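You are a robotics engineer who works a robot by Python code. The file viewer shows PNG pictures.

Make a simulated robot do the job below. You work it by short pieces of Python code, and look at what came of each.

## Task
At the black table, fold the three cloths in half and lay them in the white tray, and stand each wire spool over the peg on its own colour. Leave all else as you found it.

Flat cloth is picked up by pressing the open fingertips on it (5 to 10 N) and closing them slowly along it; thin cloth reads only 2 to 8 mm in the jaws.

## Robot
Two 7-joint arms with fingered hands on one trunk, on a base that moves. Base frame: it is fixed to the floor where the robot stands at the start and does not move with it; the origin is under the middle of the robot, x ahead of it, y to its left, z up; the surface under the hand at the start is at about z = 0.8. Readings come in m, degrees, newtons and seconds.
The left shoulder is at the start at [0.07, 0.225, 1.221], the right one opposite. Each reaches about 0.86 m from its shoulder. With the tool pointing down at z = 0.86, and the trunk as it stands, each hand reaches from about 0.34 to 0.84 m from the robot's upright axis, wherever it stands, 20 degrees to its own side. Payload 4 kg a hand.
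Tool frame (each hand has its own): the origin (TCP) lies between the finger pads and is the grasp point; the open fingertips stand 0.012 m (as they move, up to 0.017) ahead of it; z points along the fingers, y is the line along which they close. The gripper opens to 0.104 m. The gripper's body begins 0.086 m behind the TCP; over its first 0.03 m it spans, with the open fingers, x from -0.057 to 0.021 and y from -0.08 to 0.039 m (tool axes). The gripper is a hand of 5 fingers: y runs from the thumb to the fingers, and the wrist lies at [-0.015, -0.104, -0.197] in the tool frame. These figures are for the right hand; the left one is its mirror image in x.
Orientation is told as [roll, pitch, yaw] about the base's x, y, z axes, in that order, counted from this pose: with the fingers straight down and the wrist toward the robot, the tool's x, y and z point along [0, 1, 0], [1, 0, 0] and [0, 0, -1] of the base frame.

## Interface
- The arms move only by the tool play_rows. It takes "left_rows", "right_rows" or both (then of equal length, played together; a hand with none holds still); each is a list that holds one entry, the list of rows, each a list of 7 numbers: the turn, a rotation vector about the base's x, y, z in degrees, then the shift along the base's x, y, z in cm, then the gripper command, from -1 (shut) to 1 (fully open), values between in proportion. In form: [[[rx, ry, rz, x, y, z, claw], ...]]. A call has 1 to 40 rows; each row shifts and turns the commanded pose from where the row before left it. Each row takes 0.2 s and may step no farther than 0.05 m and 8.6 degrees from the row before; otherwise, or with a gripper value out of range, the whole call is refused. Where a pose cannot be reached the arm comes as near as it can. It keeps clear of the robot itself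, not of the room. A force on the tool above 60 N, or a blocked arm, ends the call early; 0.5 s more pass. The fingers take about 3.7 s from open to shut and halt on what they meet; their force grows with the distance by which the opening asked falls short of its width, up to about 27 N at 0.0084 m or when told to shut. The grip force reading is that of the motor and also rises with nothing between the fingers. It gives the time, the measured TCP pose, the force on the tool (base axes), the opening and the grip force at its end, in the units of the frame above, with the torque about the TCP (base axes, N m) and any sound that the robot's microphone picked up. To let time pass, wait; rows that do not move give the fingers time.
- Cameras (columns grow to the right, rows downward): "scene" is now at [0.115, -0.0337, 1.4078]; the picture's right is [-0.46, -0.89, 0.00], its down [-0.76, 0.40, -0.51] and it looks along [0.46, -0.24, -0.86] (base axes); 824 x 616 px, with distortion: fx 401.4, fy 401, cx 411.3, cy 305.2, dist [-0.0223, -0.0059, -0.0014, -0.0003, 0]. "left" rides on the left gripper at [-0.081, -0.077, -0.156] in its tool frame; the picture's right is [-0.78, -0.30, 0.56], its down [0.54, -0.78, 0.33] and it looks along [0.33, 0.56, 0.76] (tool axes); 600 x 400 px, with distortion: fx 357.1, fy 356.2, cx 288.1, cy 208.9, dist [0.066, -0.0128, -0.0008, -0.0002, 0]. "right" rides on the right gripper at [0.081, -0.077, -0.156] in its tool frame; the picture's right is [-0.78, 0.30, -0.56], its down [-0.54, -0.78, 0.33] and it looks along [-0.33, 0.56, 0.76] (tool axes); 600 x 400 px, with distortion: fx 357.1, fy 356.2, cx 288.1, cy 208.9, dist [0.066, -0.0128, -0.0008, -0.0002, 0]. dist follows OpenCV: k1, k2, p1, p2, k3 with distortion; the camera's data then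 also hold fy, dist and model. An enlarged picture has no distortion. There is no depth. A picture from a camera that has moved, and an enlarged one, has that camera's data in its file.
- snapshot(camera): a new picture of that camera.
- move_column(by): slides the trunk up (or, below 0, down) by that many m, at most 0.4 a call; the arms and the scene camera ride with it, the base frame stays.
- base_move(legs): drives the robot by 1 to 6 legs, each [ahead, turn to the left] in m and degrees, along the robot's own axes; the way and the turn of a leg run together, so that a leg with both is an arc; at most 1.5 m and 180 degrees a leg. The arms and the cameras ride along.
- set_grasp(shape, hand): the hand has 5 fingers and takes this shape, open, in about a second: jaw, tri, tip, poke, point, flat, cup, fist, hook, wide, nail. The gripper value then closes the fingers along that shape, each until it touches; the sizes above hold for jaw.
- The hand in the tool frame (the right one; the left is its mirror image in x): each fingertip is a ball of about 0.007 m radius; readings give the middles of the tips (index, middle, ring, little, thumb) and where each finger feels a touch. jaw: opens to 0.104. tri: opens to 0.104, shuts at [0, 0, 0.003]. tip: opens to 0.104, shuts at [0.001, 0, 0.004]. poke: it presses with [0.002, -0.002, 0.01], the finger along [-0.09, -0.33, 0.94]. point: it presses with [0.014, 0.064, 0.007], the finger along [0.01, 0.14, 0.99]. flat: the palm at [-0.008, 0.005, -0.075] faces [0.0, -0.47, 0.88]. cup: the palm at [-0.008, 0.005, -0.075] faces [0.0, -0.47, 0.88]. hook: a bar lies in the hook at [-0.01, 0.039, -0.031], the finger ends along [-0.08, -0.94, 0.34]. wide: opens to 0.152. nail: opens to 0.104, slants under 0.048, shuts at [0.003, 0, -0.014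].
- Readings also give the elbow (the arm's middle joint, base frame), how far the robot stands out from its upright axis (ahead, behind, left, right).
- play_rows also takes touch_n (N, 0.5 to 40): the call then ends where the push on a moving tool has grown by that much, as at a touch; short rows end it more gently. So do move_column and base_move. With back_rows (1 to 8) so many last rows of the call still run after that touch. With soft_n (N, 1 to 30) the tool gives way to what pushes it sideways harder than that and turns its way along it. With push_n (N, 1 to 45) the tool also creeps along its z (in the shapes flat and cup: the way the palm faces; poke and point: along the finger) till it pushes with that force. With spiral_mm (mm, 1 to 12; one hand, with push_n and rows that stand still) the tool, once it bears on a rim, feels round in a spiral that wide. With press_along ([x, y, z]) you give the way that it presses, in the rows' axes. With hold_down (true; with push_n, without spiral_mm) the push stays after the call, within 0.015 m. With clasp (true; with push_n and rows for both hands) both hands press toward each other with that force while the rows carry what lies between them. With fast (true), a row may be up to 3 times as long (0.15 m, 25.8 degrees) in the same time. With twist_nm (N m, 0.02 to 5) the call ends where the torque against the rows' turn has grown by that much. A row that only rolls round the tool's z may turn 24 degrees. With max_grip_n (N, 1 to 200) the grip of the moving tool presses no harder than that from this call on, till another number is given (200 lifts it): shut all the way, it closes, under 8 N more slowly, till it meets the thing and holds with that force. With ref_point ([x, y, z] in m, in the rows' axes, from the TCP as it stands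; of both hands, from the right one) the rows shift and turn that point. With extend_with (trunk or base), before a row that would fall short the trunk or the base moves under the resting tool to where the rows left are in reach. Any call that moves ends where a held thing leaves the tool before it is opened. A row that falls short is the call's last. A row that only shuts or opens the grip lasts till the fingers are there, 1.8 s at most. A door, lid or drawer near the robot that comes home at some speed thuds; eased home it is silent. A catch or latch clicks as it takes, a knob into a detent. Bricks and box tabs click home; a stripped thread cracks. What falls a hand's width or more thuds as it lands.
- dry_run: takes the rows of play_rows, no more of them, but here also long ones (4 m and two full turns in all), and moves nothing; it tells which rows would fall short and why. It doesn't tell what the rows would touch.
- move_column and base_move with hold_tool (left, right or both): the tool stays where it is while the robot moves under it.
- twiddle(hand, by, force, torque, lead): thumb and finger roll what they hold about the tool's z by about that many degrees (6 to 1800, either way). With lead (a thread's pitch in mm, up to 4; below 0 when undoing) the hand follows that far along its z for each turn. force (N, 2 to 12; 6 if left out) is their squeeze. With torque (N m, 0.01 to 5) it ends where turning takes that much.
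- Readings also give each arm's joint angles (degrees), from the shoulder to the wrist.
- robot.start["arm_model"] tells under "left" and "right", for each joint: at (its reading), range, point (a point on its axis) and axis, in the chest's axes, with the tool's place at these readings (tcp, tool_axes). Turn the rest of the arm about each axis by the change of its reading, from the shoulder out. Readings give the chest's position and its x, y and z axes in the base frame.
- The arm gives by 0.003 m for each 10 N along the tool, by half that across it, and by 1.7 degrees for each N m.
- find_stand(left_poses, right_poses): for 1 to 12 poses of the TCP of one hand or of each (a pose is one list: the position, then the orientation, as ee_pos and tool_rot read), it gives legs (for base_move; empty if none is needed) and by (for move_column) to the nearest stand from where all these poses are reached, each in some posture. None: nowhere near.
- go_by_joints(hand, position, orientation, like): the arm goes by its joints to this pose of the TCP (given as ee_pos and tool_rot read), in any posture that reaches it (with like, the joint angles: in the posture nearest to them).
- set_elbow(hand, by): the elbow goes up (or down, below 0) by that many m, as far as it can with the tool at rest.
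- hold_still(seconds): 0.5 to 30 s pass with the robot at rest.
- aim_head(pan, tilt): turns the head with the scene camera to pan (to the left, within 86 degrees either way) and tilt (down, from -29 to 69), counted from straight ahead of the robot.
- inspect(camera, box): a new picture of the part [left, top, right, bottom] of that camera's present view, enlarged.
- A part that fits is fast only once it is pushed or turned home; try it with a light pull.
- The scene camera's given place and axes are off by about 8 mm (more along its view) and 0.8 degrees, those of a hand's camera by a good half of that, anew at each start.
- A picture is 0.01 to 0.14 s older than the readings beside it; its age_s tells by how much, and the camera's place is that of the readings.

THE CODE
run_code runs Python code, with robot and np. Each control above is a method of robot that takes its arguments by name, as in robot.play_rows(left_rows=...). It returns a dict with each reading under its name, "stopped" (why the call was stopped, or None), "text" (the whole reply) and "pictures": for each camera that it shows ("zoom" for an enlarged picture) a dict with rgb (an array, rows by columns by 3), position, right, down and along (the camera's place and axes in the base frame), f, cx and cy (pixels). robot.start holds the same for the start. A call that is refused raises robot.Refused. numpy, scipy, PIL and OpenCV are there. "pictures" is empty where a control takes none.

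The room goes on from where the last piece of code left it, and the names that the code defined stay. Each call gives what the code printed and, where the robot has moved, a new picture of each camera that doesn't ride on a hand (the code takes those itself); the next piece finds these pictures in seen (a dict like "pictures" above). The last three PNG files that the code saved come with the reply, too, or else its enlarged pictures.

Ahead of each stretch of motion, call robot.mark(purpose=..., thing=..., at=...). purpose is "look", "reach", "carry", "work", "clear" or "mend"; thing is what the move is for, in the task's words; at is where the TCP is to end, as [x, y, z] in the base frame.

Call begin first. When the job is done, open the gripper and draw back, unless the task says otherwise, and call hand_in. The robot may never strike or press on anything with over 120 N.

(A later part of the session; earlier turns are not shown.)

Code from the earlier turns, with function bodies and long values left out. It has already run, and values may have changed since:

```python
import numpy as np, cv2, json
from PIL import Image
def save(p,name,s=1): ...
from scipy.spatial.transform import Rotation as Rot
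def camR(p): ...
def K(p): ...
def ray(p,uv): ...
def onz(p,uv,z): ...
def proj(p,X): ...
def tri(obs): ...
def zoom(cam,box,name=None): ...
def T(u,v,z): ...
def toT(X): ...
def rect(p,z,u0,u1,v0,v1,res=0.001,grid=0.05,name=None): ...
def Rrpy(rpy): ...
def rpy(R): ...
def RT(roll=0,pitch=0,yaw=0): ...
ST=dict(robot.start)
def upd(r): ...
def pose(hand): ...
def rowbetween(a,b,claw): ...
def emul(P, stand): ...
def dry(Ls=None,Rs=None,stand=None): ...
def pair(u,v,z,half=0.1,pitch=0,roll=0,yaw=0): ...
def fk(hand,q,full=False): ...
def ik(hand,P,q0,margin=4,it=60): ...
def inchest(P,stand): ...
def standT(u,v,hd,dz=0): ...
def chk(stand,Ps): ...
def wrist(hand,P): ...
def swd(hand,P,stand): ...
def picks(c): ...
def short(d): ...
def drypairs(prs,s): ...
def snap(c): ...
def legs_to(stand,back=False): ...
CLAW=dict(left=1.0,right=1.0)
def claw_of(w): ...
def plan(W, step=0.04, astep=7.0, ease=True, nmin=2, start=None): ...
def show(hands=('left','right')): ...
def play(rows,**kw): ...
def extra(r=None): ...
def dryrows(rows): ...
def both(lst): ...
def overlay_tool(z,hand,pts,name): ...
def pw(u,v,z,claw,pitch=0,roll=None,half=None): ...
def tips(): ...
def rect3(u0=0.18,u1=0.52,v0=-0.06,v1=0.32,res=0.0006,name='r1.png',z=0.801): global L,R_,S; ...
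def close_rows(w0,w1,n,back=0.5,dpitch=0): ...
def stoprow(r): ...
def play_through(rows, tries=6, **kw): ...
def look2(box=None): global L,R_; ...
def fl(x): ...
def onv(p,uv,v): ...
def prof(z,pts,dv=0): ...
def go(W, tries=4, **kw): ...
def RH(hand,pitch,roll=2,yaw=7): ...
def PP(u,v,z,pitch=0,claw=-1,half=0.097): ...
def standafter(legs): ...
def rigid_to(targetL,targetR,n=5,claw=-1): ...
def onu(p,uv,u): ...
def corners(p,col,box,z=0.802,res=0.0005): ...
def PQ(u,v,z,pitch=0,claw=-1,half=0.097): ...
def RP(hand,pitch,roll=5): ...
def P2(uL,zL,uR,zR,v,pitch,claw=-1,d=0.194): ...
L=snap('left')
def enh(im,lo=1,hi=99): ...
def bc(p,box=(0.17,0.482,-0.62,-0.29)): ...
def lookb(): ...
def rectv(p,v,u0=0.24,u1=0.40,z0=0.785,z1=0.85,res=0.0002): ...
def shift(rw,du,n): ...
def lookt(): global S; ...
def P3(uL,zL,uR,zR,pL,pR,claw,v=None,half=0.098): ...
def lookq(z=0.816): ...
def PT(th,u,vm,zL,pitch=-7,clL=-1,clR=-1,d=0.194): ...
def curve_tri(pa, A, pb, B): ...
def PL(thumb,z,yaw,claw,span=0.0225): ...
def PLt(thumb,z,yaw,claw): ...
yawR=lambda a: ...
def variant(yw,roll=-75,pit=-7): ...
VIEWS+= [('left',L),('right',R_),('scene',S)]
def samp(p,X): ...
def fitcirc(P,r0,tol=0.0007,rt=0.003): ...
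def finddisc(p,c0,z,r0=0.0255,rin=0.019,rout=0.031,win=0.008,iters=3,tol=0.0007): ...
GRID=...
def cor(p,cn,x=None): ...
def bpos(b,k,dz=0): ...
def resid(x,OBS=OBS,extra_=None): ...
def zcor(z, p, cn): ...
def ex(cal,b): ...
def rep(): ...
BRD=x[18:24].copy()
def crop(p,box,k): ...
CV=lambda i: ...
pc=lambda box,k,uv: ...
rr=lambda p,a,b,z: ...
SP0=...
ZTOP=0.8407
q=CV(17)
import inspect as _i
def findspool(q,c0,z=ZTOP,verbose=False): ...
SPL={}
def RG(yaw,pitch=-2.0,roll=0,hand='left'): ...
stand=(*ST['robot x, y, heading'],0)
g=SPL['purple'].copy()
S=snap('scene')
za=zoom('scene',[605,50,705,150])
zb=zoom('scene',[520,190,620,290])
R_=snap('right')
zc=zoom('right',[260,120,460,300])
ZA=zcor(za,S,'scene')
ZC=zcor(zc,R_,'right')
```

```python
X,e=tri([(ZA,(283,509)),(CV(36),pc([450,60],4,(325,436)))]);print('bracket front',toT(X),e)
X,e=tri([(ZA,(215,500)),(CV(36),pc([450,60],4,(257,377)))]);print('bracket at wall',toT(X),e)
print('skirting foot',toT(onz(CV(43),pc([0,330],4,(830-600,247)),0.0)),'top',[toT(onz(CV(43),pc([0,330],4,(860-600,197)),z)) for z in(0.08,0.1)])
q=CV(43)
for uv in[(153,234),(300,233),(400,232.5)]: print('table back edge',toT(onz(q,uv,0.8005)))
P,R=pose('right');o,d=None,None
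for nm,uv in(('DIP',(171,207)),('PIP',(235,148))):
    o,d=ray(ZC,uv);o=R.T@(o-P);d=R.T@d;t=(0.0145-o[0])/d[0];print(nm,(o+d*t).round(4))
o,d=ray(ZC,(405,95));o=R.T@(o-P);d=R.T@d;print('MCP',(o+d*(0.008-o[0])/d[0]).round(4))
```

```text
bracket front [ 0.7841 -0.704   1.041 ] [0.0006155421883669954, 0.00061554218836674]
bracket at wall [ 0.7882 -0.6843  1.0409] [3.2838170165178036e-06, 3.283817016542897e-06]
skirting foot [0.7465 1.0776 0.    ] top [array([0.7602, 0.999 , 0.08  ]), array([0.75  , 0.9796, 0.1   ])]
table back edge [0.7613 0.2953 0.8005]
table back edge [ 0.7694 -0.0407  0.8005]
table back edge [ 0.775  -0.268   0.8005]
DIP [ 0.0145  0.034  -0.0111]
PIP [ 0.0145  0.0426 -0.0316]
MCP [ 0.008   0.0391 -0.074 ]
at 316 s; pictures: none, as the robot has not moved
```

```python
robot.mark(purpose='reach',thing='wire spools',at=[float(x) for x in T(0.505,-0.43,0.89)])
for hd in('right','left'):
    r=upd(robot.set_grasp(shape='tri',hand=hd));CLAW[hd]=1.0;print(hd,r['stopped'],ST[hd+'_fingertips'],ST[hd+'_grip_width'])
r=upd(robot.base_move(legs=[[0.057,6.0]]));print(r['stopped'],ST['robot x, y, heading'],toT(np.r_[ST['robot x, y, heading'][:2],0]));show()
S=snap('scene');save(S,'r1.png');look2()
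```

```text
right None [[0.0087, 0.0583, 0.0025], [-0.0089, 0.059, 0.004], [-0.0256, -0.0066, -0.0513], [-0.036, -0.0088, -0.0587], [0.0003, -0.0592, 0.0016]] 0.0997
left None [[-0.0079, 0.0583, 0.0034], [0.0099, 0.0588, 0.0041], [0.0255, -0.0074, -0.0511], [0.0357, -0.009, -0.0569], [0.0005, -0.0591, 0.0021]] 0.1013
None [-0.0311, -0.2923, -5.7] [ 0.0032 -0.2939  0.    ]
t 319.4 stopped: None
  left uvz [ 0.653  -0.2776  0.9124] rpy [-5.  -7.6  6.1] F [0.2, 0.1, -0.1] w 0.1018 gf 0.0 q [77.6, 17.0, -95.2, 84.0, 33.7, -67.5, 88.3]
  right uvz [ 0.6741 -0.4765  0.912 ] rpy [ 4.8 -7.6  5.9] F [0.2, 0.7, 1.7] w 0.0984 gf 0.0 q [57.2, 41.1, -63.8, 89.1, 39.1, -55.2, 46.1]
at 319 s; pictures: scene, r1.png, r2.png
```

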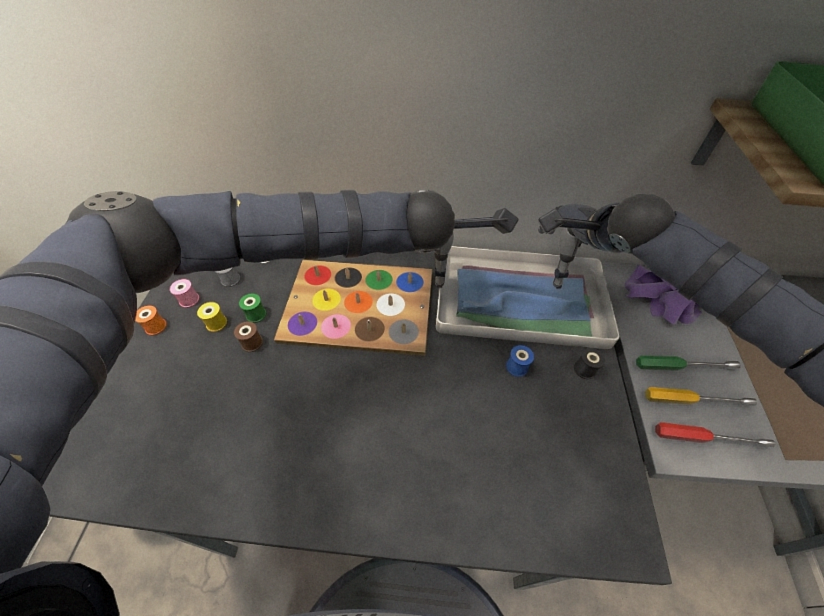

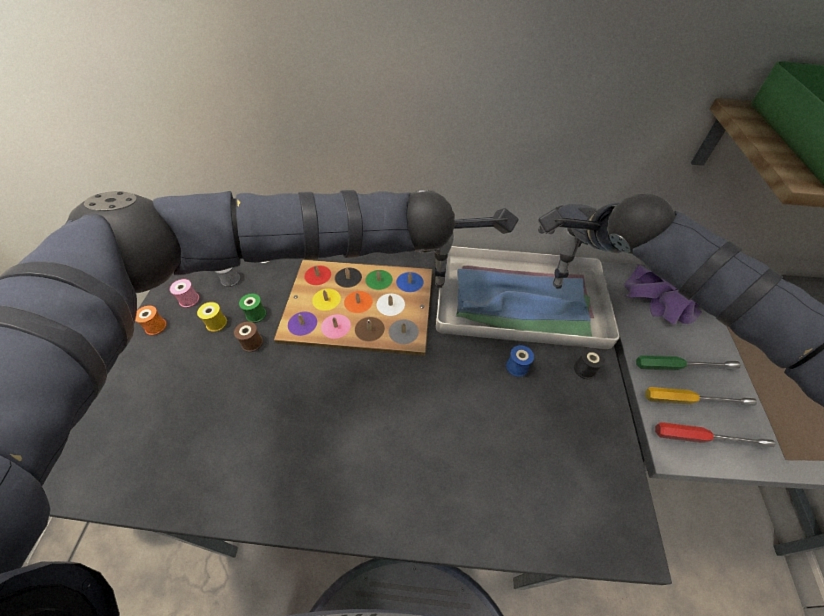

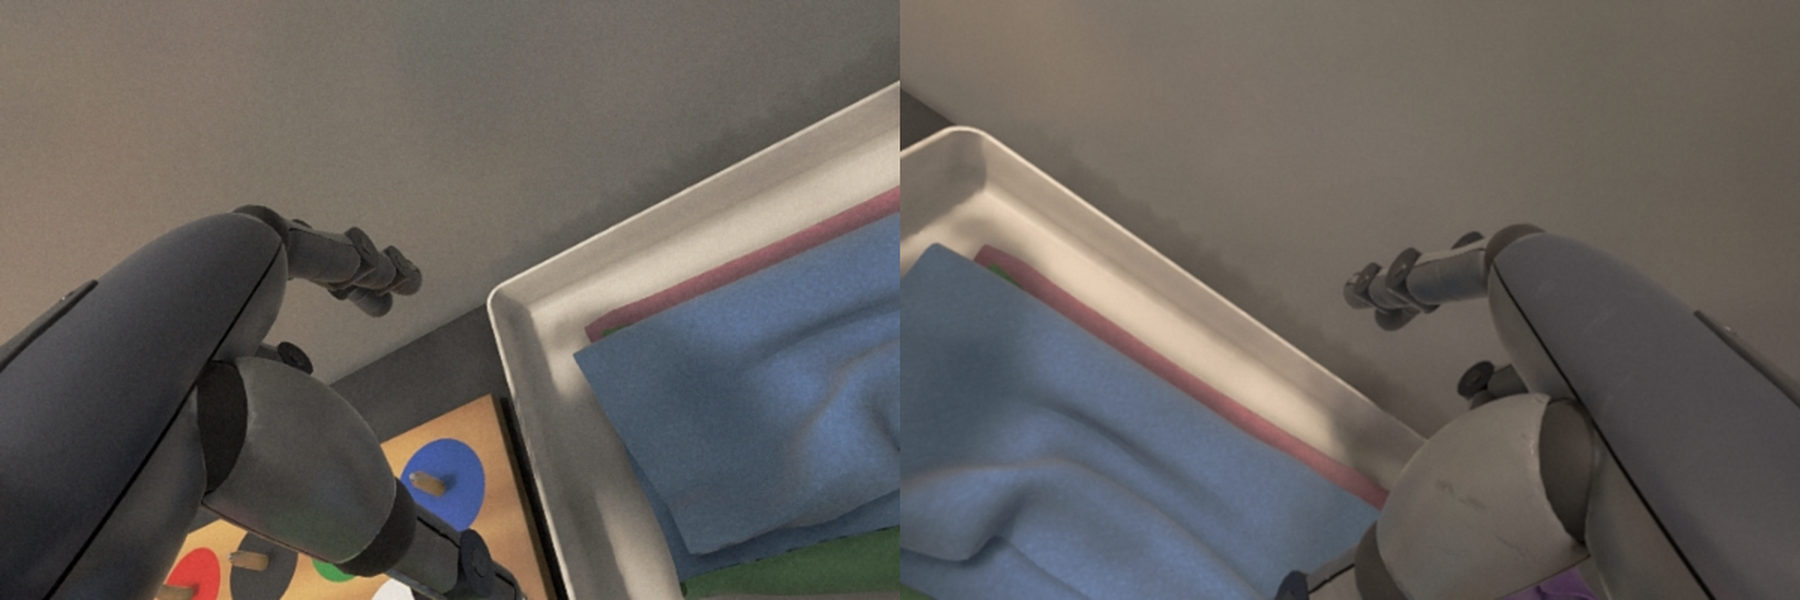

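```python
def fitboard(q,b0=None,skip=(),minq=0.6):
    b0=BRD if b0 is None else b0;A=[];B=[];ks=[]
    for k in GRID:
        if k in skip: continue
        f=finddisc(q,bpos(b0,k)[:2],b0[2],r0=0.027,rin=0.021,rout=0.0305,win=0.006)
        if f and f[2]>minq and abs(f[1]-0.027)<0.0008: A.append(bpos(b0,k)[:2]);B.append(f[0]);ks.append(k)
    return ks,np.array(A),np.array(B)
def rigid2(A,B):
    a,b=A.mean(0),B.mean(0);H=(A-a).T@(B-b);t=np.arctan2(H[0,1]-H[1,0],H[0,0]+H[1,1]);R=np.array([[np.cos(t),-np.sin(t)],[np.sin(t),np.cos(t)]])
    return t,(lambda P:(np.asarray(P)[...,:2]-a)@R.T+b),np.abs((A-a)@R.T+b-B).max()
ks,A0,B0=fitboard(CV(43));print(len(ks),(B0-A0).mean(0)*1000)
q=cor(S,'scene');ks,A,B=fitboard(q);t,mv,e=rigid2(A,B);print(len(ks),(B-A).mean(0)*1000,np.degrees(t),e)
ks2,A2,B2=fitboard(cor(L,'left'),minq=0.5);print(ks2,(B2-A2)*1000 if len(ks2) else None)
for k in SPL:
    X=findspool(q,SPL[k][:2])
    if X is not None: print(k,((X-SPL[k])[:2]*1000).round(1),((mv(SPL[k])-SPL[k][:2])*1000).round(1))
```

```text
11 [-0.0182 -0.0446]
11 [ 0.3557 -0.6318] -0.045172507670342865 0.0003368166141202167
['blue'] [[-0.0017 -0.3531]]
brown [ 0.6 -0.1] [ 0.5 -0.6]
green [ 0.1 -0.1] [ 0.5 -0.6]
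yellow [ 0.7 -0.1] [ 0.6 -0.6]
orange [0.7 0.3] [ 0.7 -0.6]
pink [0.3 0.2] [ 0.6 -0.6]
gray [-1.5  0.2] [ 0.6 -0.7]
white [1.3 0.6] [ 0.5 -0.7]
blue [-0. -1.] [ 0.1 -0.5]
black [-0.7 -0.9] [ 0.  -0.5]
at 319 s; pictures: none, as the robot has not moved
```

```python
BRD[:2]+=[0.0003,-0.00055]
for k in SPL: SPL[k][:2]+=[0.0004,-0.0004]
z=zoom('scene',[490,310,630,380],'r1.png');ZA=zcor(z,S,'scene')
rect(ZA,0.83,0.49,0.60,-0.62,-0.40,res=0.00025,grid=0.01,name='r2.png')
def digits(w):
    h=w/2+0.0075;o=[]
    for sx in(-0.009,0.009): o+=[(sx,h,0.0035,0.0075),(sx,h+0.004,-0.004,0.008),(sx,h+0.0075,-0.011,0.0085),(sx,0.0426+(h-0.026)*0.7,-0.032,0.0095)]
    o+=[(0,-h,0.003,0.008),(0,-h-0.006,0.002,0.006),(0,-h-0.007,-0.005,0.009),(0,-h-0.014,-0.014,0.0115),(0,-h-0.025,-0.04,0.013)]
    return np.array(o)
PLACED=set()
WALLN=np.array([np.cos(BRD[3]),np.sin(BRD[3]),0]);WALLD=T(0.790,-0.68,0)@WALLN
RIM_U=0.557
def clearance(hand,P,R,w,me,placed=None,table=None):
    placed=PLACED if placed is None else placed;table=[k for k in SPL if k not in placed] if table is None else table
    d=digits(w);C=P+d[:,:3]@R.T;rad=d[:,3];best=(1,'')
    def cyl(c,r,top,nm):
        dh=np.linalg.norm(C[:,:2]-c[:2],axis=1)-r;dz=C[:,2]-top
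        return (float((np.where(dz>0,np.hypot(np.maximum(dh,0),dz),dh)-rad).min()),nm)
    out=[cyl(SPL[k],0.019,ZTOP,k) for k in table if k!=me]+[cyl(bpos(BRD,k),0.019,0.8537,k+'*') for k in placed if k!=me]+[cyl(bpos(BRD,k),0.004,0.8386,'peg') for k in GRID if k not in placed and np.linalg.norm(bpos(BRD,k)[:2]-P[:2])>0.02]
    s=1 if hand=='right' else -1
    E=np.array([(0.081*s,-0.077,-0.156,0.024),(0.012*s,0.035,-0.074,0.012),(-0.045*s,0.028,-0.07,0.013)]);CE=np.vstack([C,P+E[:,:3]@R.T]);rE=np.r_[rad,E[:,3]]
    out.append((float((WALLD-CE@WALLN-rE).min()),'wall'))
    uvz=np.array([toT(c) for c in C]);du=np.maximum(RIM_U-uvz[:,0],0);dv=np.maximum(uvz[:,1]+0.284,0);dz=np.maximum(uvz[:,2]-0.831,0)
    out.append((float((np.sqrt(du**2+dv**2+dz**2)-rad).min()),'tray'))
    return min(out)
ZG=0.8345;ZP=ZG+0.0131
stand=(*ST['robot x, y, heading'],0)
order=[('right','blue'),('right','black')]+[('left',k) for k in('gray','green','brown','pink','yellow','orange','white','purple','red')]
pl=set()
for hd,k in order:
    g=np.r_[SPL[k][:2],ZG];b=np.r_[bpos(BRD,k)[:2],ZP]
    ys=range(-30,61,15)
    print(k,'pick ',' '.join('%d:%.0f%s/%.2f'%(y,1000*clearance(hd,g,RG(y,-1.2),0.052,k,pl)[0],clearance(hd,g,RG(y,-1.2),0.052,k,pl)[1][:2],swd(hd,(g,RG(y,-1.2)),stand)) for y in ys))
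    print(k,'place',' '.join('%d:%.0f%s/%.2f'%(y,1000*clearance(hd,b,RG(y,-1.2),0.047,k,pl)[0],clearance(hd,b,RG(y,-1.2),0.047,k,pl)[1][:2],swd(hd,(b,RG(y,-1.2)),stand)) for y in ys))
    pl.add(k)
```

```text
blue pick  -30:9tr/0.40 -15:7tr/0.39 0:8tr/0.38 15:7tr/0.38 30:9tr/0.39 45:12tr/0.41 60:18tr/0.43
blue place -30:17pe/0.62 -15:19pe/0.60 0:25pe/0.59 15:35pe/0.58 30:34pe/0.58 45:27pe/0.59 60:21pe/0.61
black pick  -30:1tr/0.39 -15:0tr/0.38 0:1tr/0.38 15:0tr/0.39 30:1tr/0.41 45:5tr/0.43 60:10tr/0.46
black place -30:17pe/0.69 -15:19pe/0.67 0:25pe/0.65 15:20pe/0.64 30:17pe/0.64 45:21pe/0.64 60:21pe/0.66
gray pick  -30:12pi/0.59 -15:18wh/0.57 0:23wh/0.55 15:22pu/0.54 30:24pu/0.53 45:22pu/0.54 60:25pu/0.55
gray place -30:29tr/0.44 -15:31pe/0.43 0:25pe/0.44 15:23pe/0.45 30:25pe/0.46 45:23pe/0.49 60:21pe/0.51
green pick  -30:15ye/0.49 -15:4br/0.47 0:-4br/0.45 15:-5br/0.44 30:-4br/0.44 45:5br/0.45 60:17br/0.47
green place -30:17bl/0.54 -15:19pe/0.53 0:25pe/0.53 15:20pe/0.53 30:17pe/0.54 45:10bl/0.56 60:2bl/0.59
brown pick  -30:45pe/0.43 -15:52pe/0.41 0:46ye/0.39 15:35ye/0.39 30:27ye/0.39 45:21ye/0.39 60:20ye/0.41
brown place -30:17gr/0.43 -15:23pe/0.42 0:24pe/0.42 15:23pe/0.42 30:25pe/0.44 45:15gr/0.46 60:4gr/0.48
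pink pick  -30:1or/0.57 -15:2or/0.55 0:10or/0.53 15:21or/0.51 30:23ye/0.51 45:16ye/0.51 60:13ye/0.52
pink place -30:17br/0.43 -15:23pe/0.42 0:24pe/0.41 15:23pe/0.41 30:25pe/0.42 45:15br/0.44 60:4br/0.46
yellow pick  -30:59or/0.50 -15:71or/0.47 0:83or/0.45 15:80or/0.44 30:70or/0.44 45:60or/0.44 60:51or/0.45
yellow place -30:3bl/0.49 -15:2bl/0.47 0:4bl/0.46 15:-2pi/0.46 30:-4pi/0.47 45:-1pi/0.49 60:8pi/0.51
orange pick  -30:84re/0.55 -15:79re/0.52 0:79re/0.50 15:78re/0.48 30:80re/0.47 45:87re/0.47 60:96re/0.47
orange place -30:-4pi/0.48 -15:-3pi/0.47 0:4gr/0.47 15:-2br/0.47 30:-4br/0.48 45:-1br/0.50 60:2ye/0.52
white pick  -30:1wa/0.63 -15:2wa/0.61 0:3wa/0.59 15:2wa/0.59 30:5wa/0.59 45:10wa/0.60 60:8wa/0.61
white place -30:-4br/0.49 -15:-3br/0.48 0:4bl/0.48 15:-2gr/0.49 30:-4gr/0.50 45:-1gr/0.52 60:2or/0.55
purple pick  -30:-9wa/0.68 -15:-7wa/0.65 0:-7wa/0.63 15:-7wa/0.62 30:-5wa/0.62 45:0wa/0.62 60:-1wa/0.64
purple place -30:3ye/0.44 -15:2ye/0.42 0:4ye/0.41 15:11ye/0.41 30:20ye/0.41 45:15pi/0.43 60:4pi/0.45
red pick  -30:48wa/0.66 -15:49wa/0.64 0:50wa/0.62 15:49wa/0.60 30:51wa/0.59 45:57wa/0.59 60:55wa/0.60
red place -30:17bl/0.55 -15:17ye/0.53 0:6ye/0.52 15:-2ye/0.52 30:-4ye/0.52 45:-1ye/0.54 60:4bl/0.56
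at 319 s; pictures: r1.png, r2.png
```

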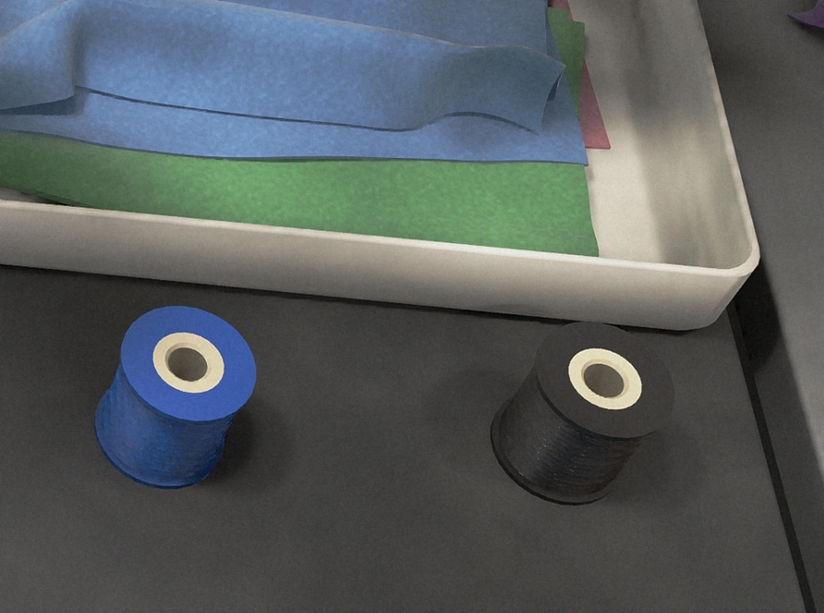

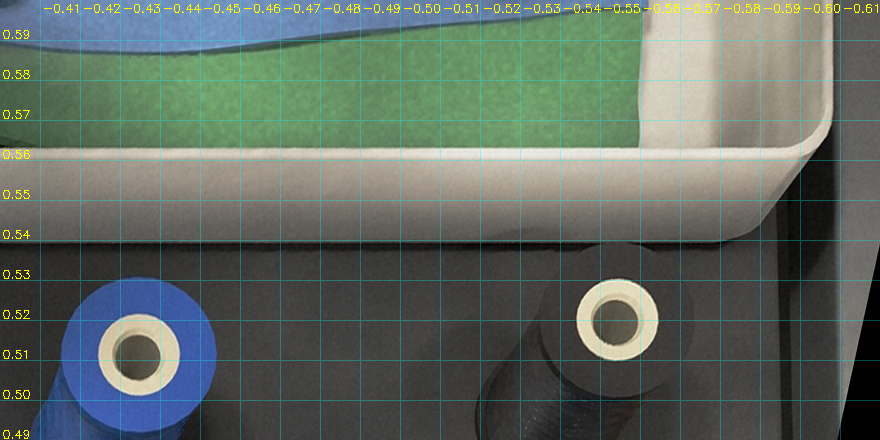

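```python
p=snap('scene'); save(p['rgb'],'scene.png') if False else None
print(ST.keys())
```

```text
dict_keys(['stopped', 'text', 'time', 'left_ee_pos', 'left_tool_rot', 'left_wrist_force', 'left_wrist_torque', 'left_grip_width', 'left_finger_force', 'left_shape', 'left_fingertips', 'left_joint angles', 'left_elbow', 'right_ee_pos', 'right_tool_rot', 'right_wrist_force', 'right_wrist_torque', 'right_grip_width', 'right_finger_force', 'right_shape', 'right_fingertips', 'right_joint angles', 'right_elbow', 'trunk travel left (down, up)', 'robot x, y, heading', 'stands out', 'chest position', 'chest axes', 'head pan, tilt', 'pictures', 'arm_model', "left joints allow a turn about the tool's z of", "right joints allow a turn about the tool's z of", 'left_mean force', 'right_mean force', 'stopped in row 2 (right hand)', 'stopped in row 1 (right hand)', 'stopped in row 3 (right hand)', 'stopped in row 13 (left hand)', 'stopped in row 7 (left hand)', 'stopped in row 1 (left hand)', 'left_touch', 'stopped in row 3 (left hand)', 'stopped in row 10 (left hand)', 'stopped in row 12 (right hand)', 'right_touch', 'stopped in row 4 (right hand)'])
at 319 s; pictures: none, as the robot has not moved
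```

```python
p=snap('scene'); save(p,'scene.png')
save(snap('left'),'l.png');save(snap('right'),'r.png')
show()
print({k:toT(v) for k,v in SPL.items()})
print({k:toT(bpos(BRD,k)) for k in GRID})
print(ST['trunk travel left (down, up)'],ST['chest position'])
```

```text
t 319.4 stopped: None
  left uvz [ 0.653  -0.2776  0.9124] rpy [-5.  -7.6  6.1] F [0.2, 0.1, -0.1] w 0.1018 gf 0.0 q [77.6, 17.0, -95.2, 84.0, 33.7, -67.5, 88.3]
  right uvz [ 0.6741 -0.4765  0.912 ] rpy [ 4.8 -7.6  5.9] F [0.2, 0.7, 1.7] w 0.0984 gf 0.0 q [57.2, 41.1, -63.8, 89.1, 39.1, -55.2, 46.1]
{'brown': array([0.4983, 0.0421, 0.8407]), 'green': array([0.5613, 0.0576, 0.8407]), 'yellow': array([0.532 , 0.1239, 0.8407]), 'orange': array([0.511 , 0.2343, 0.8407]), 'pink': array([0.5796, 0.2006, 0.8407]), 'gray': array([0.6406, 0.1403, 0.8407]), 'red': array([0.6611, 0.2467, 0.8407]), 'purple': array([0.719 , 0.1864, 0.8407]), 'white': array([0.7118, 0.0918, 0.8407]), 'blue': array([ 0.5055, -0.4306,  0.8407]), 'black': array([ 0.5145, -0.548 ,  0.8407])}
{'red': array([ 0.663 , -0.0382,  0.8136]), 'black': array([ 0.6645, -0.1002,  0.8136]), 'green': array([ 0.666 , -0.1622,  0.8136]), 'blue': array([ 0.6675, -0.2242,  0.8136]), 'yellow': array([ 0.6038, -0.0707,  0.8136]), 'orange': array([ 0.6052, -0.1327,  0.8136]), 'white': array([ 0.6067, -0.1947,  0.8136]), 'purple': array([ 0.543 , -0.0411,  0.8136]), 'pink': array([ 0.5445, -0.1031,  0.8136]), 'brown': array([ 0.546 , -0.1651,  0.8136]), 'gray': array([ 0.5475, -0.2271,  0.8136])}
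[-0.717, 0.223] [-0.0267, -0.2933, 1.2216]
at 319 s; pictures: scene.png, l.png, r.png
```

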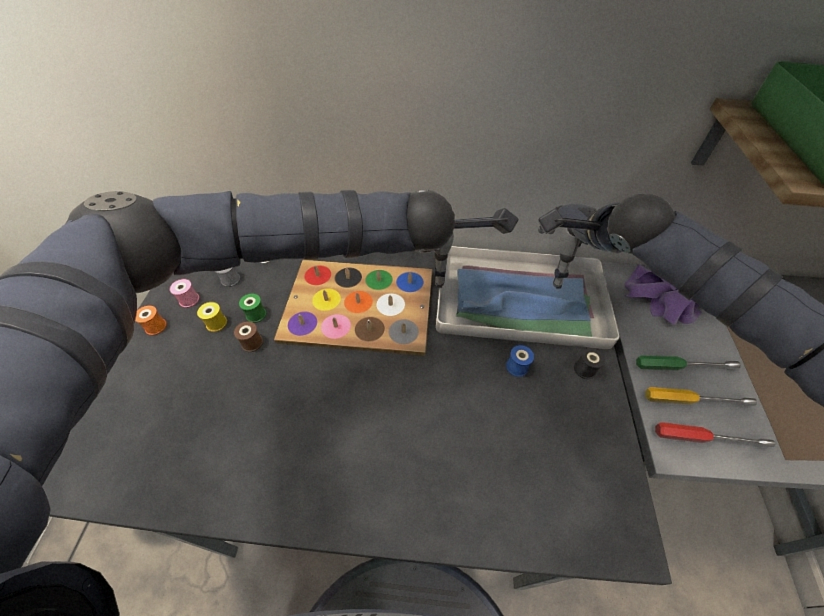

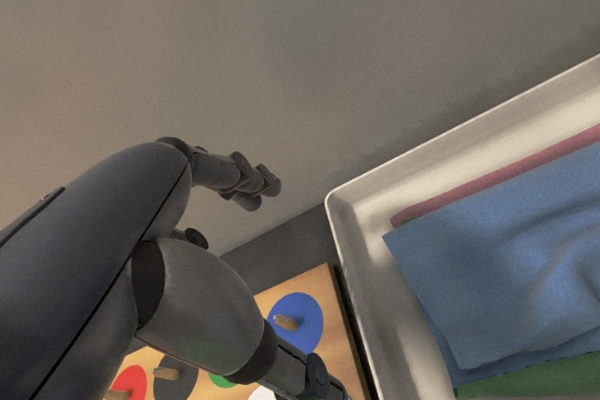

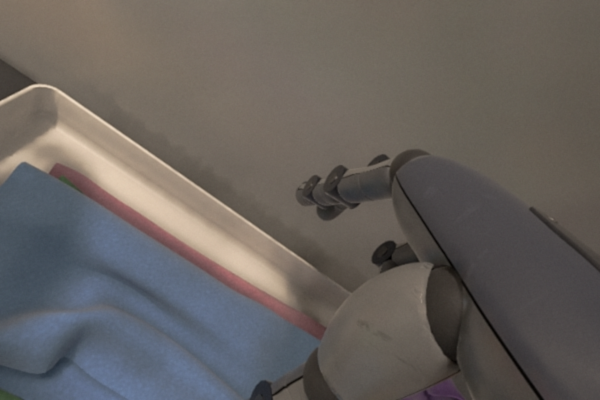

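```python
import itertools,functools
names=list(SPL);HAND={k:('right' if k in('blue','black') else 'left') for k in names}
stand=(*ST['robot x, y, heading'],0)
YAWS=list(range(-30,61,5))
def PG(k): return np.r_[SPL[k][:2],ZG]
def PP(k): return np.r_[bpos(BRD,k)[:2],ZP]
tab={}
for k in names:
    h=HAND[k]
    for mode in('pick','place'):
        for y in YAWS:
            R=RG(y,-1.2);P=PG(k) if mode=='pick' else PP(k);w=0.052 if mode=='pick' else 0.047
            base=clearance(h,P,R,w,k,placed=set(),table=[])[0]
            per={}
            for o in names:
                if o==k: continue
                per[o]=clearance(h,P,R,w,k,placed=set(),table=[o])[0] if mode=='pick' else clearance(h,P,R,w,k,placed={o},table=[])[0]
            tab[k,mode,y]=(base,per,swd(h,(P,R),stand))
def best(k,mode,done):
    out=[]
    for y in YAWS:
        b,per,s=tab[k,mode,y]
        if s>0.645: continue
        c=min([b]+[per[o] for o in per if (o not in done if mode=='pick' else o in done)])
        pref={'pick':20 if HAND[k]=='left' else 15,'place':0 if HAND[k]=='left' else 20}[mode]
        out.append((min(c,0.008)-abs(y-pref)*0.00004,y,c,s))
    return max(out) if out else (-1,0,-1,0)
@functools.lru_cache(None)
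def dp(done):
    if len(done)==len(names): return (0,())
    res=[]
    for k in names:
        if k in done: continue
        a=best(k,'pick',done);b=best(k,'place',done)
        cost=(0.008-a[0])**2+(0.008-b[0])**2
        r=dp(done|{k});res.append((cost+r[0],(k,)+r[1]))
    return min(res)
def rep(o):
    done=frozenset()
    for k in o:
        a=best(k,'pick',done);b=best(k,'place',done);print('%-7s pick yaw %3d cl %.4f swd %.3f | place yaw %3d cl %.4f swd %.3f'%(k,*a[1:],*b[1:]));done=done|{k}
c,o=dp(frozenset());print(c);rep(o)
c,o=dp(frozenset({'blue','black'}));print(c);rep(('blue','black')+o)
```

```text
3.423316691909102e-05
gray    pick yaw  20 cl 0.0223 swd 0.536 | place yaw   0 cl 0.0248 swd 0.436
pink    pick yaw  20 cl 0.0250 swd 0.510 | place yaw   0 cl 0.0241 swd 0.409
yellow  pick yaw  20 cl 0.0364 swd 0.438 | place yaw  -5 cl 0.0097 swd 0.465
black   pick yaw  55 cl 0.0080 swd 0.451 | place yaw  20 cl 0.0181 swd 0.638
white   pick yaw  45 cl 0.0099 swd 0.595 | place yaw  -5 cl 0.0097 swd 0.478
green   pick yaw  50 cl 0.0092 swd 0.457 | place yaw  -5 cl 0.0097 swd 0.527
blue    pick yaw  25 cl 0.0081 swd 0.389 | place yaw  20 cl 0.0189 swd 0.579
brown   pick yaw  20 cl 0.0753 swd 0.385 | place yaw  10 cl 0.0083 swd 0.421
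orange  pick yaw  20 cl 0.0785 swd 0.477 | place yaw   0 cl 0.0043 swd 0.467
purple  pick yaw  55 cl 0.0055 swd 0.631 | place yaw  10 cl 0.0083 swd 0.407
red     pick yaw  20 cl 0.0496 swd 0.598 | place yaw  -5 cl 0.0097 swd 0.522
3.187591493561161e-05
blue    pick yaw  25 cl 0.0081 swd 0.389 | place yaw  20 cl 0.0382 swd 0.579
black   pick yaw  55 cl 0.0080 swd 0.451 | place yaw  20 cl 0.0181 swd 0.638
purple  pick yaw  55 cl 0.0055 swd 0.631 | place yaw   0 cl 0.0241 swd 0.409
white   pick yaw  45 cl 0.0099 swd 0.595 | place yaw  10 cl 0.0083 swd 0.483
gray    pick yaw  20 cl 0.0337 swd 0.536 | place yaw -10 cl 0.0097 swd 0.434
yellow  pick yaw  20 cl 0.0287 swd 0.438 | place yaw  10 cl 0.0083 swd 0.462
pink    pick yaw  20 cl 0.0250 swd 0.510 | place yaw -10 cl 0.0097 swd 0.412
green   pick yaw  50 cl 0.0092 swd 0.457 | place yaw  -5 cl 0.0097 swd 0.527
brown   pick yaw  20 cl 0.0753 swd 0.385 | place yaw  10 cl 0.0083 swd 0.421
orange  pick yaw  20 cl 0.0785 swd 0.477 | place yaw   0 cl 0.0043 swd 0.467
red     pick yaw  20 cl 0.0496 swd 0.598 | place yaw  -5 cl 0.0097 swd 0.522
at 319 s; pictures: none, as the robot has not moved
```

```python
for o in [('blue','black','orange','pink','yellow','gray','green','brown','white','red','purple'),('blue','black','orange','pink','brown','yellow','gray','white','green','red','purple'),('blue','black','gray','pink','yellow','green','brown','orange','white','red','purple')]:
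    rep(o);print()
def hov(k,z): return np.r_[SPL[k][:2],z]
Rb=RG(25,-1.2)
W={'right':[(T(0.56,-0.445,0.915),RG(18,-3),claw_of(0.07)),(hov('blue',0.875),Rb,claw_of(0.054))],
   'left':[(T(0.58,-0.05,0.95),RG(10,-4),claw_of(0.08)),(hov('orange',0.90),RG(20,-1.2),claw_of(0.054))]}
rows=plan(W);print(len(rows['left']),dryrows(rows))
print(ST['right_fingertips'],ST['left_fingertips'])
```

```text
blue    pick yaw  25 cl 0.0081 swd 0.389 | place yaw  20 cl 0.0382 swd 0.579
black   pick yaw  55 cl 0.0080 swd 0.451 | place yaw  20 cl 0.0181 swd 0.638
orange  pick yaw  20 cl 0.0208 swd 0.477 | place yaw -10 cl 0.0097 swd 0.469
pink    pick yaw  20 cl 0.0250 swd 0.510 | place yaw  10 cl 0.0083 swd 0.410
yellow  pick yaw  20 cl 0.0364 swd 0.438 | place yaw   0 cl 0.0043 swd 0.463
gray    pick yaw  20 cl 0.0223 swd 0.536 | place yaw   0 cl 0.0248 swd 0.436
green   pick yaw  50 cl 0.0092 swd 0.457 | place yaw  10 cl 0.0114 swd 0.529
brown   pick yaw  20 cl 0.0753 swd 0.385 | place yaw -10 cl 0.0097 swd 0.419
white   pick yaw  45 cl 0.0099 swd 0.595 | place yaw   0 cl 0.0043 swd 0.479
red     pick yaw  20 cl 0.0405 swd 0.598 | place yaw  -5 cl 0.0097 swd 0.522
purple  pick yaw  55 cl 0.0055 swd 0.631 | place yaw  10 cl 0.0083 swd 0.407

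blue    pick yaw  25 cl 0.0081 swd 0.389 | place yaw  20 cl 0.0382 swd 0.579
black   pick yaw  55 cl 0.0080 swd 0.451 | place yaw  20 cl 0.0181 swd 0.638
orange  pick yaw  20 cl 0.0208 swd 0.477 | place yaw -10 cl 0.0097 swd 0.469
pink    pick yaw  20 cl 0.0250 swd 0.510 | place yaw  10 cl 0.0083 swd 0.410
brown   pick yaw  55 cl 0.0082 swd 0.405 | place yaw -10 cl 0.0097 swd 0.419
yellow  pick yaw  20 cl 0.0409 swd 0.438 | place yaw   0 cl 0.0043 swd 0.463
gray    pick yaw  20 cl 0.0223 swd 0.536 | place yaw   0 cl 0.0248 swd 0.436
white   pick yaw  45 cl 0.0099 swd 0.595 | place yaw   0 cl 0.0043 swd 0.479
green   pick yaw  20 cl 0.0715 swd 0.443 | place yaw   0 cl 0.0045 swd 0.527
red     pick yaw  20 cl 0.0405 swd 0.598 | place yaw  -5 cl 0.0097 swd 0.522
purple  pick yaw  55 cl 0.0055 swd 0.631 | place yaw  10 cl 0.0083 swd 0.407

blue    pick yaw  25 cl 0.0081 swd 0.389 | place yaw  20 cl 0.0382 swd 0.579
black   pick yaw  55 cl 0.0080 swd 0.451 | place yaw  20 cl 0.0181 swd 0.638
gray    pick yaw  20 cl 0.0223 swd 0.536 | place yaw   0 cl 0.0248 swd 0.436
pink    pick yaw  20 cl 0.0250 swd 0.510 | place yaw   0 cl 0.0241 swd 0.409
yellow  pick yaw  20 cl 0.0364 swd 0.438 | place yaw  60 cl 0.0080 swd 0.509
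green   pick yaw  50 cl 0.0092 swd 0.457 | place yaw   0 cl 0.0252 swd 0.527
brown   pick yaw  20 cl 0.0753 swd 0.385 | place yaw   0 cl 0.0241 swd 0.418
orange  pick yaw  20 cl 0.0785 swd 0.477 | place yaw   0 cl 0.0043 swd 0.467
white   pick yaw  45 cl 0.0099 swd 0.595 | place yaw   0 cl 0.0043 swd 0.479
red     pick yaw  20 cl 0.0405 swd 0.598 | place yaw  -5 cl 0.0097 swd 0.522
purple  pick yaw  55 cl 0.0055 swd 0.631 | place yaw  10 cl 0.0083 swd 0.407

16 {'every row is in reach': ''}
[[0.0081, 0.0585, 0.003], [-0.0089, 0.059, 0.004], [-0.0247, -0.008, -0.0553], [-0.0363, -0.0083, -0.0623], [-0.0005, -0.0591, 0.0014]] [[-0.0079, 0.0583, 0.0034], [0.0099, 0.0588, 0.0041], [0.0255, -0.0063, -0.0555], [0.0376, -0.0078, -0.0622], [0.0005, -0.0591, 0.0021]]
at 319 s; pictures: scene
```

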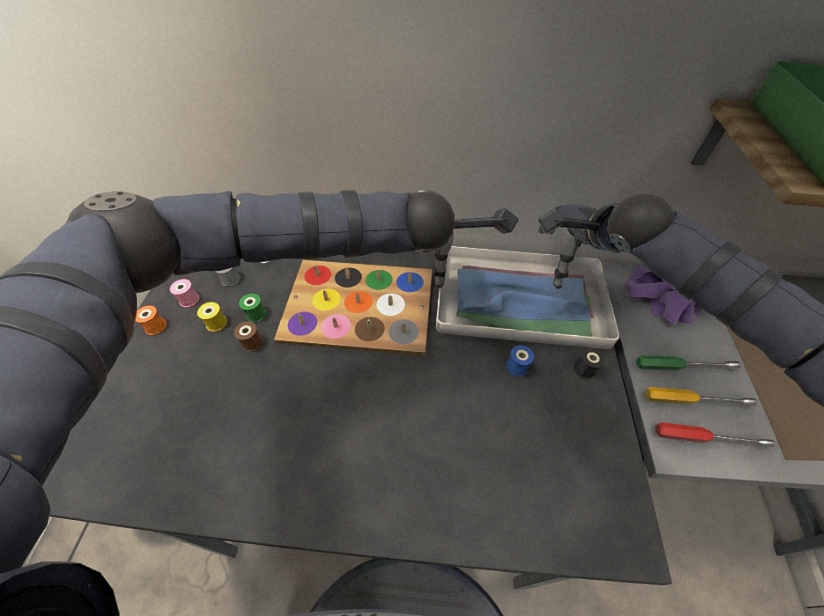

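```python
robot.mark(purpose='reach',thing='blue wire spool (right hand), orange wire spool (left hand)',at=[float(x) for x in hov('blue',0.875)])
r=play(rows,max_grip_n=10);show()
for hd,k in(('right','blue'),('left','orange')):
    p=snap(hd);q=cor(p,hd);c=findspool(q,SPL[k][:2],verbose=True);print(k,None if c is None else (c-SPL[k]).round(4))
look2()
print(ST['right_fingertips'],ST['left_fingertips'])
```

```text
t 323.1 stopped: None
  left uvz [0.5071 0.2347 0.9028] rpy [-0.2 -1.5 20. ] F [1.0, -1.1, 0.7] w 0.0521 gf 0.1 q [74.1, 84.7, -95.0, 98.1, 53.8, -40.4, 52.5]
  right uvz [ 0.5014 -0.4299  0.8778] rpy [ 0.2 -1.4 25. ] F [0.6, 0.0, 1.6] w 0.0535 gf 0.1 q [48.3, 50.7, -68.9, 117.8, 36.1, -61.1, 44.7]
{}
blue None
{'hole': ([0.5101, 0.2339], 0.0056, 1.0), 'ring': ([0.5103, 0.2344], 0.0101, 1.0), 'flange': ([0.5104, 0.2345], 0.019, 0.92)}
orange [-0.0007  0.0002  0.    ]
[[0.0091, 0.0344, 0.0037], [-0.0086, 0.0335, 0.0038], [-0.0247, -0.008, -0.0553], [-0.0363, -0.0083, -0.0623], [0.0005, -0.0349, 0.0033]] [[-0.0083, 0.0355, 0.0037], [0.0095, 0.0322, 0.0035], [0.0249, -0.0064, -0.0556], [0.0362, -0.0076, -0.0612], [0.0009, -0.032, 0.0035]]
at 323 s; pictures: scene, r2.png
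```

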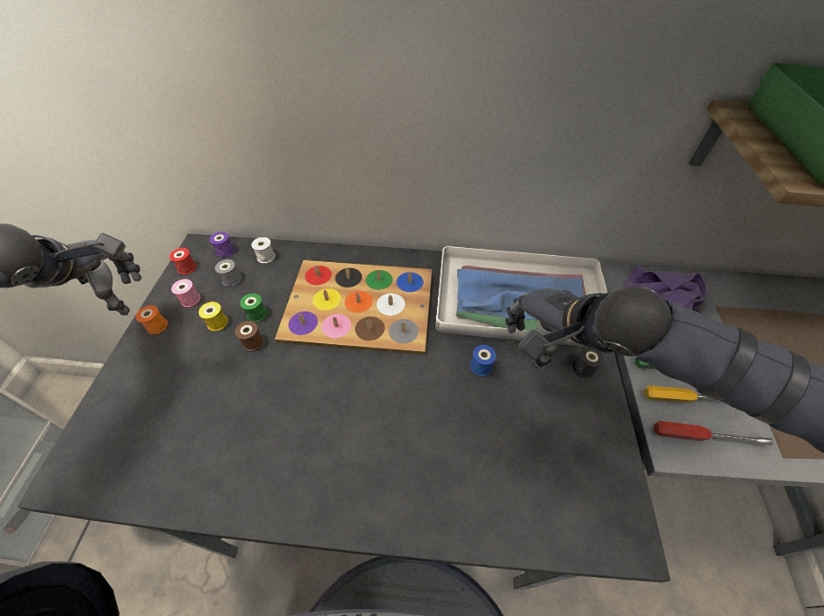

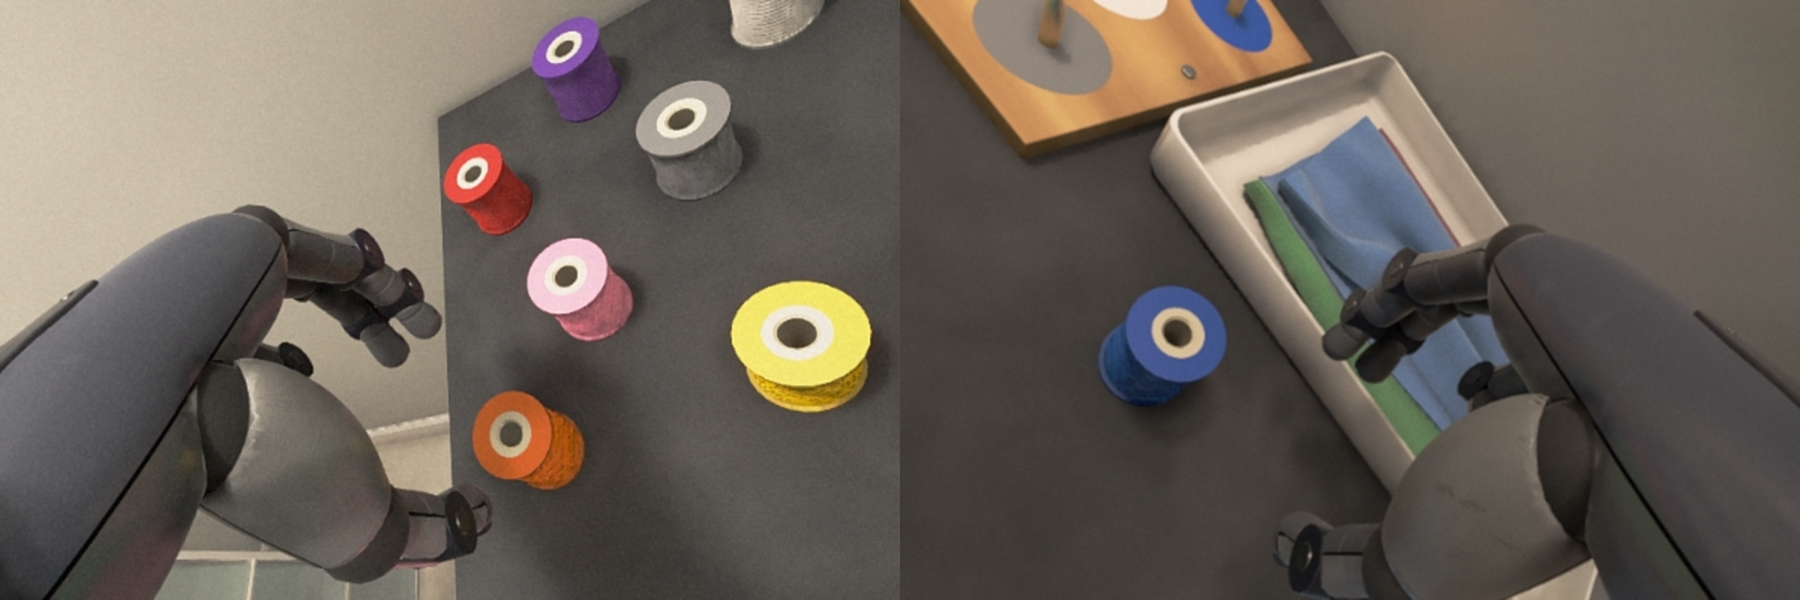

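```python
print(r['text'][:3000])
s=robot.snapshot(camera='right');print(s['text'][:1500])
ps=snap('scene');qs=cor(ps,'scene')
pr=cor(s['pictures']['right'],'right')
c=onz(pr,(1178-900)/1.5,333/1.5,ZTOP) if onz.__code__.co_argcount==4 else onz(pr,((1178-900)/1.5,333/1.5),ZTOP)
print(toT(c));cb=findspool(pr,c[:2],verbose=True)
pl=cor(snap('left'),'left')
for k in SPL:
    print(k,end=' ');findspool(pl,SPL[k][:2],verbose=True)
```

```text
time: 323.1
left_ee_pos: [0.531, 0.1739, 0.9028]
left_tool_rot: [-0.2, -1.5, 13.3]
left_wrist_force: [1.0, -1.1, 0.7]
left_wrist_torque: [0.23, 0.17, 0.41]
left_grip_width: 0.0521
left_finger_force: 0.1
left_shape: tri
left_fingertips: [[-0.0083, 0.0355, 0.0037], [0.0095, 0.0322, 0.0035], [0.0249, -0.0064, -0.0556], [0.0362, -0.0076, -0.0612], [0.0009, -0.032, 0.0035]]
left_joint angles: [74.1, 84.7, -95.0, 98.1, 53.8, -40.4, 52.5]
left_elbow: [0.142, 0.245, 1.207]
right_ee_pos: [0.4478, -0.4855, 0.8778]
right_tool_rot: [0.2, -1.4, 18.3]
right_wrist_force: [0.6, 0.0, 1.6]
right_wrist_torque: [0.22, 0.3, 0.11]
right_grip_width: 0.0535
right_finger_force: 0.1
right_shape: tri
right_fingertips: [[0.0091, 0.0344, 0.0037], [-0.0086, 0.0335, 0.0038], [-0.0247, -0.008, -0.0553], [-0.0363, -0.0083, -0.0623], [0.0005, -0.0349, 0.0033]]
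right_joint angles: [48.3, 50.7, -68.9, 117.8, 36.1, -61.1, 44.7]
right_elbow: [0.162, -0.783, 1.079]
left joints allow a turn about the tool's z of: [20.0, -160.0]
right joints allow a turn about the tool's z of: [70.0, -210.0]
trunk travel left (down, up): [-0.717, 0.223]
robot x, y, heading: [-0.0314, -0.2923, -5.7]
stands out: [0.57, 0.27, 0.61, 0.54]
chest position: [-0.0311, -0.2922, 1.2221]
chest axes: [[0.9949, -0.1006, 0.0], [0.1006, 0.9949, -0.0001], [0.0, 0.0001, 1.0]]
head pan, tilt: [5.1, 52.0]
taken
[ 0.4962 -0.3699  0.8407]
{'hole': ([0.496, -0.3694], 0.0056, 1.0), 'ring': ([0.4966, -0.3696], 0.0101, 1.0), 'flange': ([0.4966, -0.3696], 0.0191, 0.99)}
brown {}
green {}
yellow {'hole': ([0.5314, 0.1239], 0.0055, 1.0), 'ring': ([0.5317, 0.1239], 0.0101, 1.0), 'flange': ([0.5318, 0.1239], 0.0191, 0.94)}
orange {'hole': ([0.5101, 0.2339], 0.0056, 0.98), 'ring': ([0.5103, 0.2344], 0.0101, 1.0), 'flange': ([0.5104, 0.2345], 0.019, 0.94)}
pink {'hole': ([0.5788, 0.2006], 0.0054, 1.0), 'ring': ([0.5794, 0.2008], 0.0101, 1.0), 'flange': ([0.5794, 0.2009], 0.0191, 1.0)}
gray {'hole': ([0.6395, 0.1406], 0.0055, 1.0), 'ring': ([0.6404, 0.1406], 0.0101, 1.0), 'flange': ([0.6403, 0.1406], 0.0191, 1.0)}
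red {'hole': ([0.6604, 0.2468], 0.0054, 1.0), 'ring': ([0.6613, 0.2473], 0.0102, 1.0), 'flange': ([0.6613, 0.2474], 0.0192, 1.0)}
purple {'hole': ([0.7177, 0.1866], 0.0053, 1.0), 'ring': ([0.7189, 0.1867], 0.0102, 1.0), 'flange': ([0.7191, 0.1866], 0.0193, 0.71)}
white {}
blue {}
black {}
at 323 s; pictures: none, as the robot has not moved
```

```python
SPL['blue']=cb
def scenecheck(keys=None,verbose=True):
    ps=snap('scene');qs=cor(ps,'scene');out={}
    for k in (keys or [k for k in SPL if k not in PLACED]):
        c0=SPL[k] if k not in PLACED else np.r_[bpos(BRD,k)[:2],0.8535]
        x,y=proj(qs,c0)
        z=zcor(zoom('scene',[max(0,x-55),max(0,y-42),x+55,y+42]),ps,'scene')
        c=findspool(z,c0[:2],z=c0[2]);out[k]=c
        if verbose: print(k,None if c is None else ((c-c0)[:2]*1000).round(1),end='; ')
    print();return out
o=scenecheck()
ps=snap('scene');z=zcor(zoom('scene',[265,235,445,370],'z.png'),ps,'scene')
ks,A,B=fitboard(z);print(ks,((B-A)*1000).round(1).tolist())
ks,A,B=fitboard(pr);print(ks,((B-A)*1000).round(1).tolist())
```

```text
Traceback (most recent call last):
  File "code159", line 11, in <module>
    o=scenecheck()
  File "code159", line 6, in scenecheck
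    x,y=proj(qs,c0)
    ^^^
ValueError: not enough values to unpack (expected 2, got 1)
at 323 s; pictures: none, as the robot has not moved
```

```python
def scenecheck(keys=None,verbose=True):
    ps=snap('scene');qs=cor(ps,'scene');out={}
    for k in (keys or [k for k in SPL if k not in PLACED]):
        c0=SPL[k] if k not in PLACED else np.r_[bpos(BRD,k)[:2],0.8535]
        x,y=np.ravel(proj(qs,c0))
        z=zcor(zoom('scene',[max(0,x-55),max(0,y-42),x+55,y+42]),ps,'scene')
        c=findspool(z,c0[:2],z=c0[2]);out[k]=c
        if verbose: print(k,None if c is None else ((c-c0)[:2]*1000).round(1),end='; ')
    print();return out
o=scenecheck()
ps=snap('scene');z=zcor(zoom('scene',[265,235,445,370],'z.png'),ps,'scene')
ks,A,B=fitboard(z);print(ks,((B-A)*1000).round(1).tolist())
ks,A,B=fitboard(pr);print(ks,((B-A)*1000).round(1).tolist())
```

```text
brown [-1.1 -0.5]; green [-1.6 -0.7]; yellow [-1.  -0.5]; orange [-1.4 -1. ]; pink [-1.2 -0.8]; gray [-1.4 -0.5]; red [-1.1 -0.7]; purple [-1.6 -0.8]; white [-0.9 -0.6]; blue [-0.2  0. ]; black [-1.4 -0.3]; 
['red', 'black', 'green', 'blue', 'yellow', 'orange', 'white', 'purple', 'pink', 'brown', 'gray'] [[-1.2, -0.4], [-1.2, -0.5], [-1.2, -0.4], [-1.2, -0.4], [-1.2, -0.4], [-1.2, -0.4], [-1.2, -0.3], [-1.1, -0.2], [-1.1, -0.4], [-1.1, -0.3], [-1.1, -0.3]]
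['gray'] [[-0.8, 0.5]]
at 323 s; pictures: z.png
```

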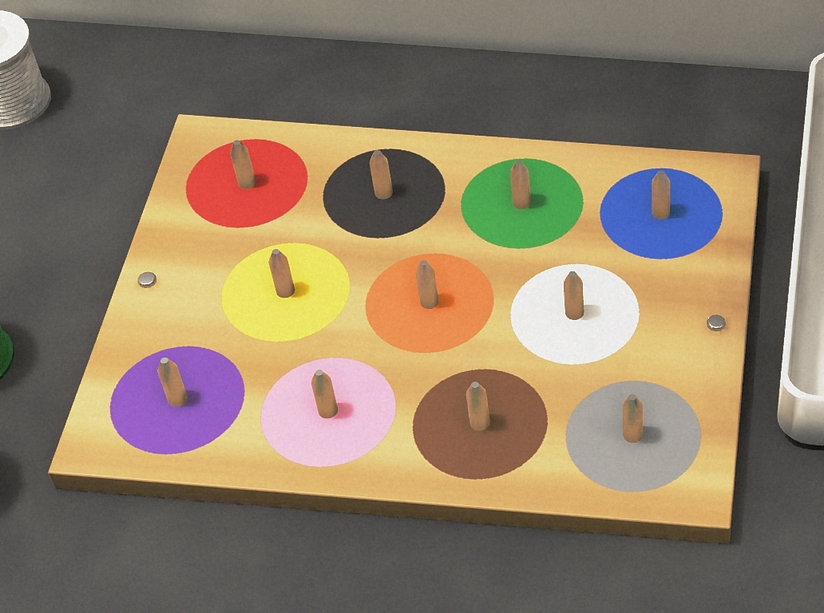

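```python
def locate(hd,k,tol=0.004):
    q=cor(snap(hd),hd);c=findspool(q,SPL[k][:2],verbose=True)
    if c is None: print(k,'not found');return None
    print(k,'offset mm',((c-SPL[k])[:2]*1000).round(1));return c
Rb=RG(20,-1.2)
print(clearance('right',PG('blue'),Rb,0.054,'blue'))
robot.mark(purpose='reach',thing='blue wire spool',at=[float(x) for x in PG('blue')])
r=go({'right':[(hov('blue',0.864)+np.array([0,-0.008,0.006]),Rb,claw_of(0.054)),(hov('blue',0.860),Rb,claw_of(0.054))]},step=0.025);show(('right',))
c=locate('right','blue')
if c is not None and np.linalg.norm(c-SPL['blue'])<0.003:
    SPL['blue']=c
    r=go({'right':[(PG('blue'),Rb,claw_of(0.054))]},step=0.012);show(('right',))
    locate('right','blue')
save(snap('right'),'r.png',1.5)
```

```text
(0.014824390511176622, 'tray')
t 324.5 stopped: None
  right uvz [ 0.497  -0.369   0.8594] rpy [-0.1 -1.2 20.3] F [0.1, -0.9, 0.7] w 0.0535 gf 0.0 q [47.6, 39.1, -71.9, 115.4, 26.1, -70.2, 54.9]
{}
blue not found
at 325 s; pictures: scene, r.png
```

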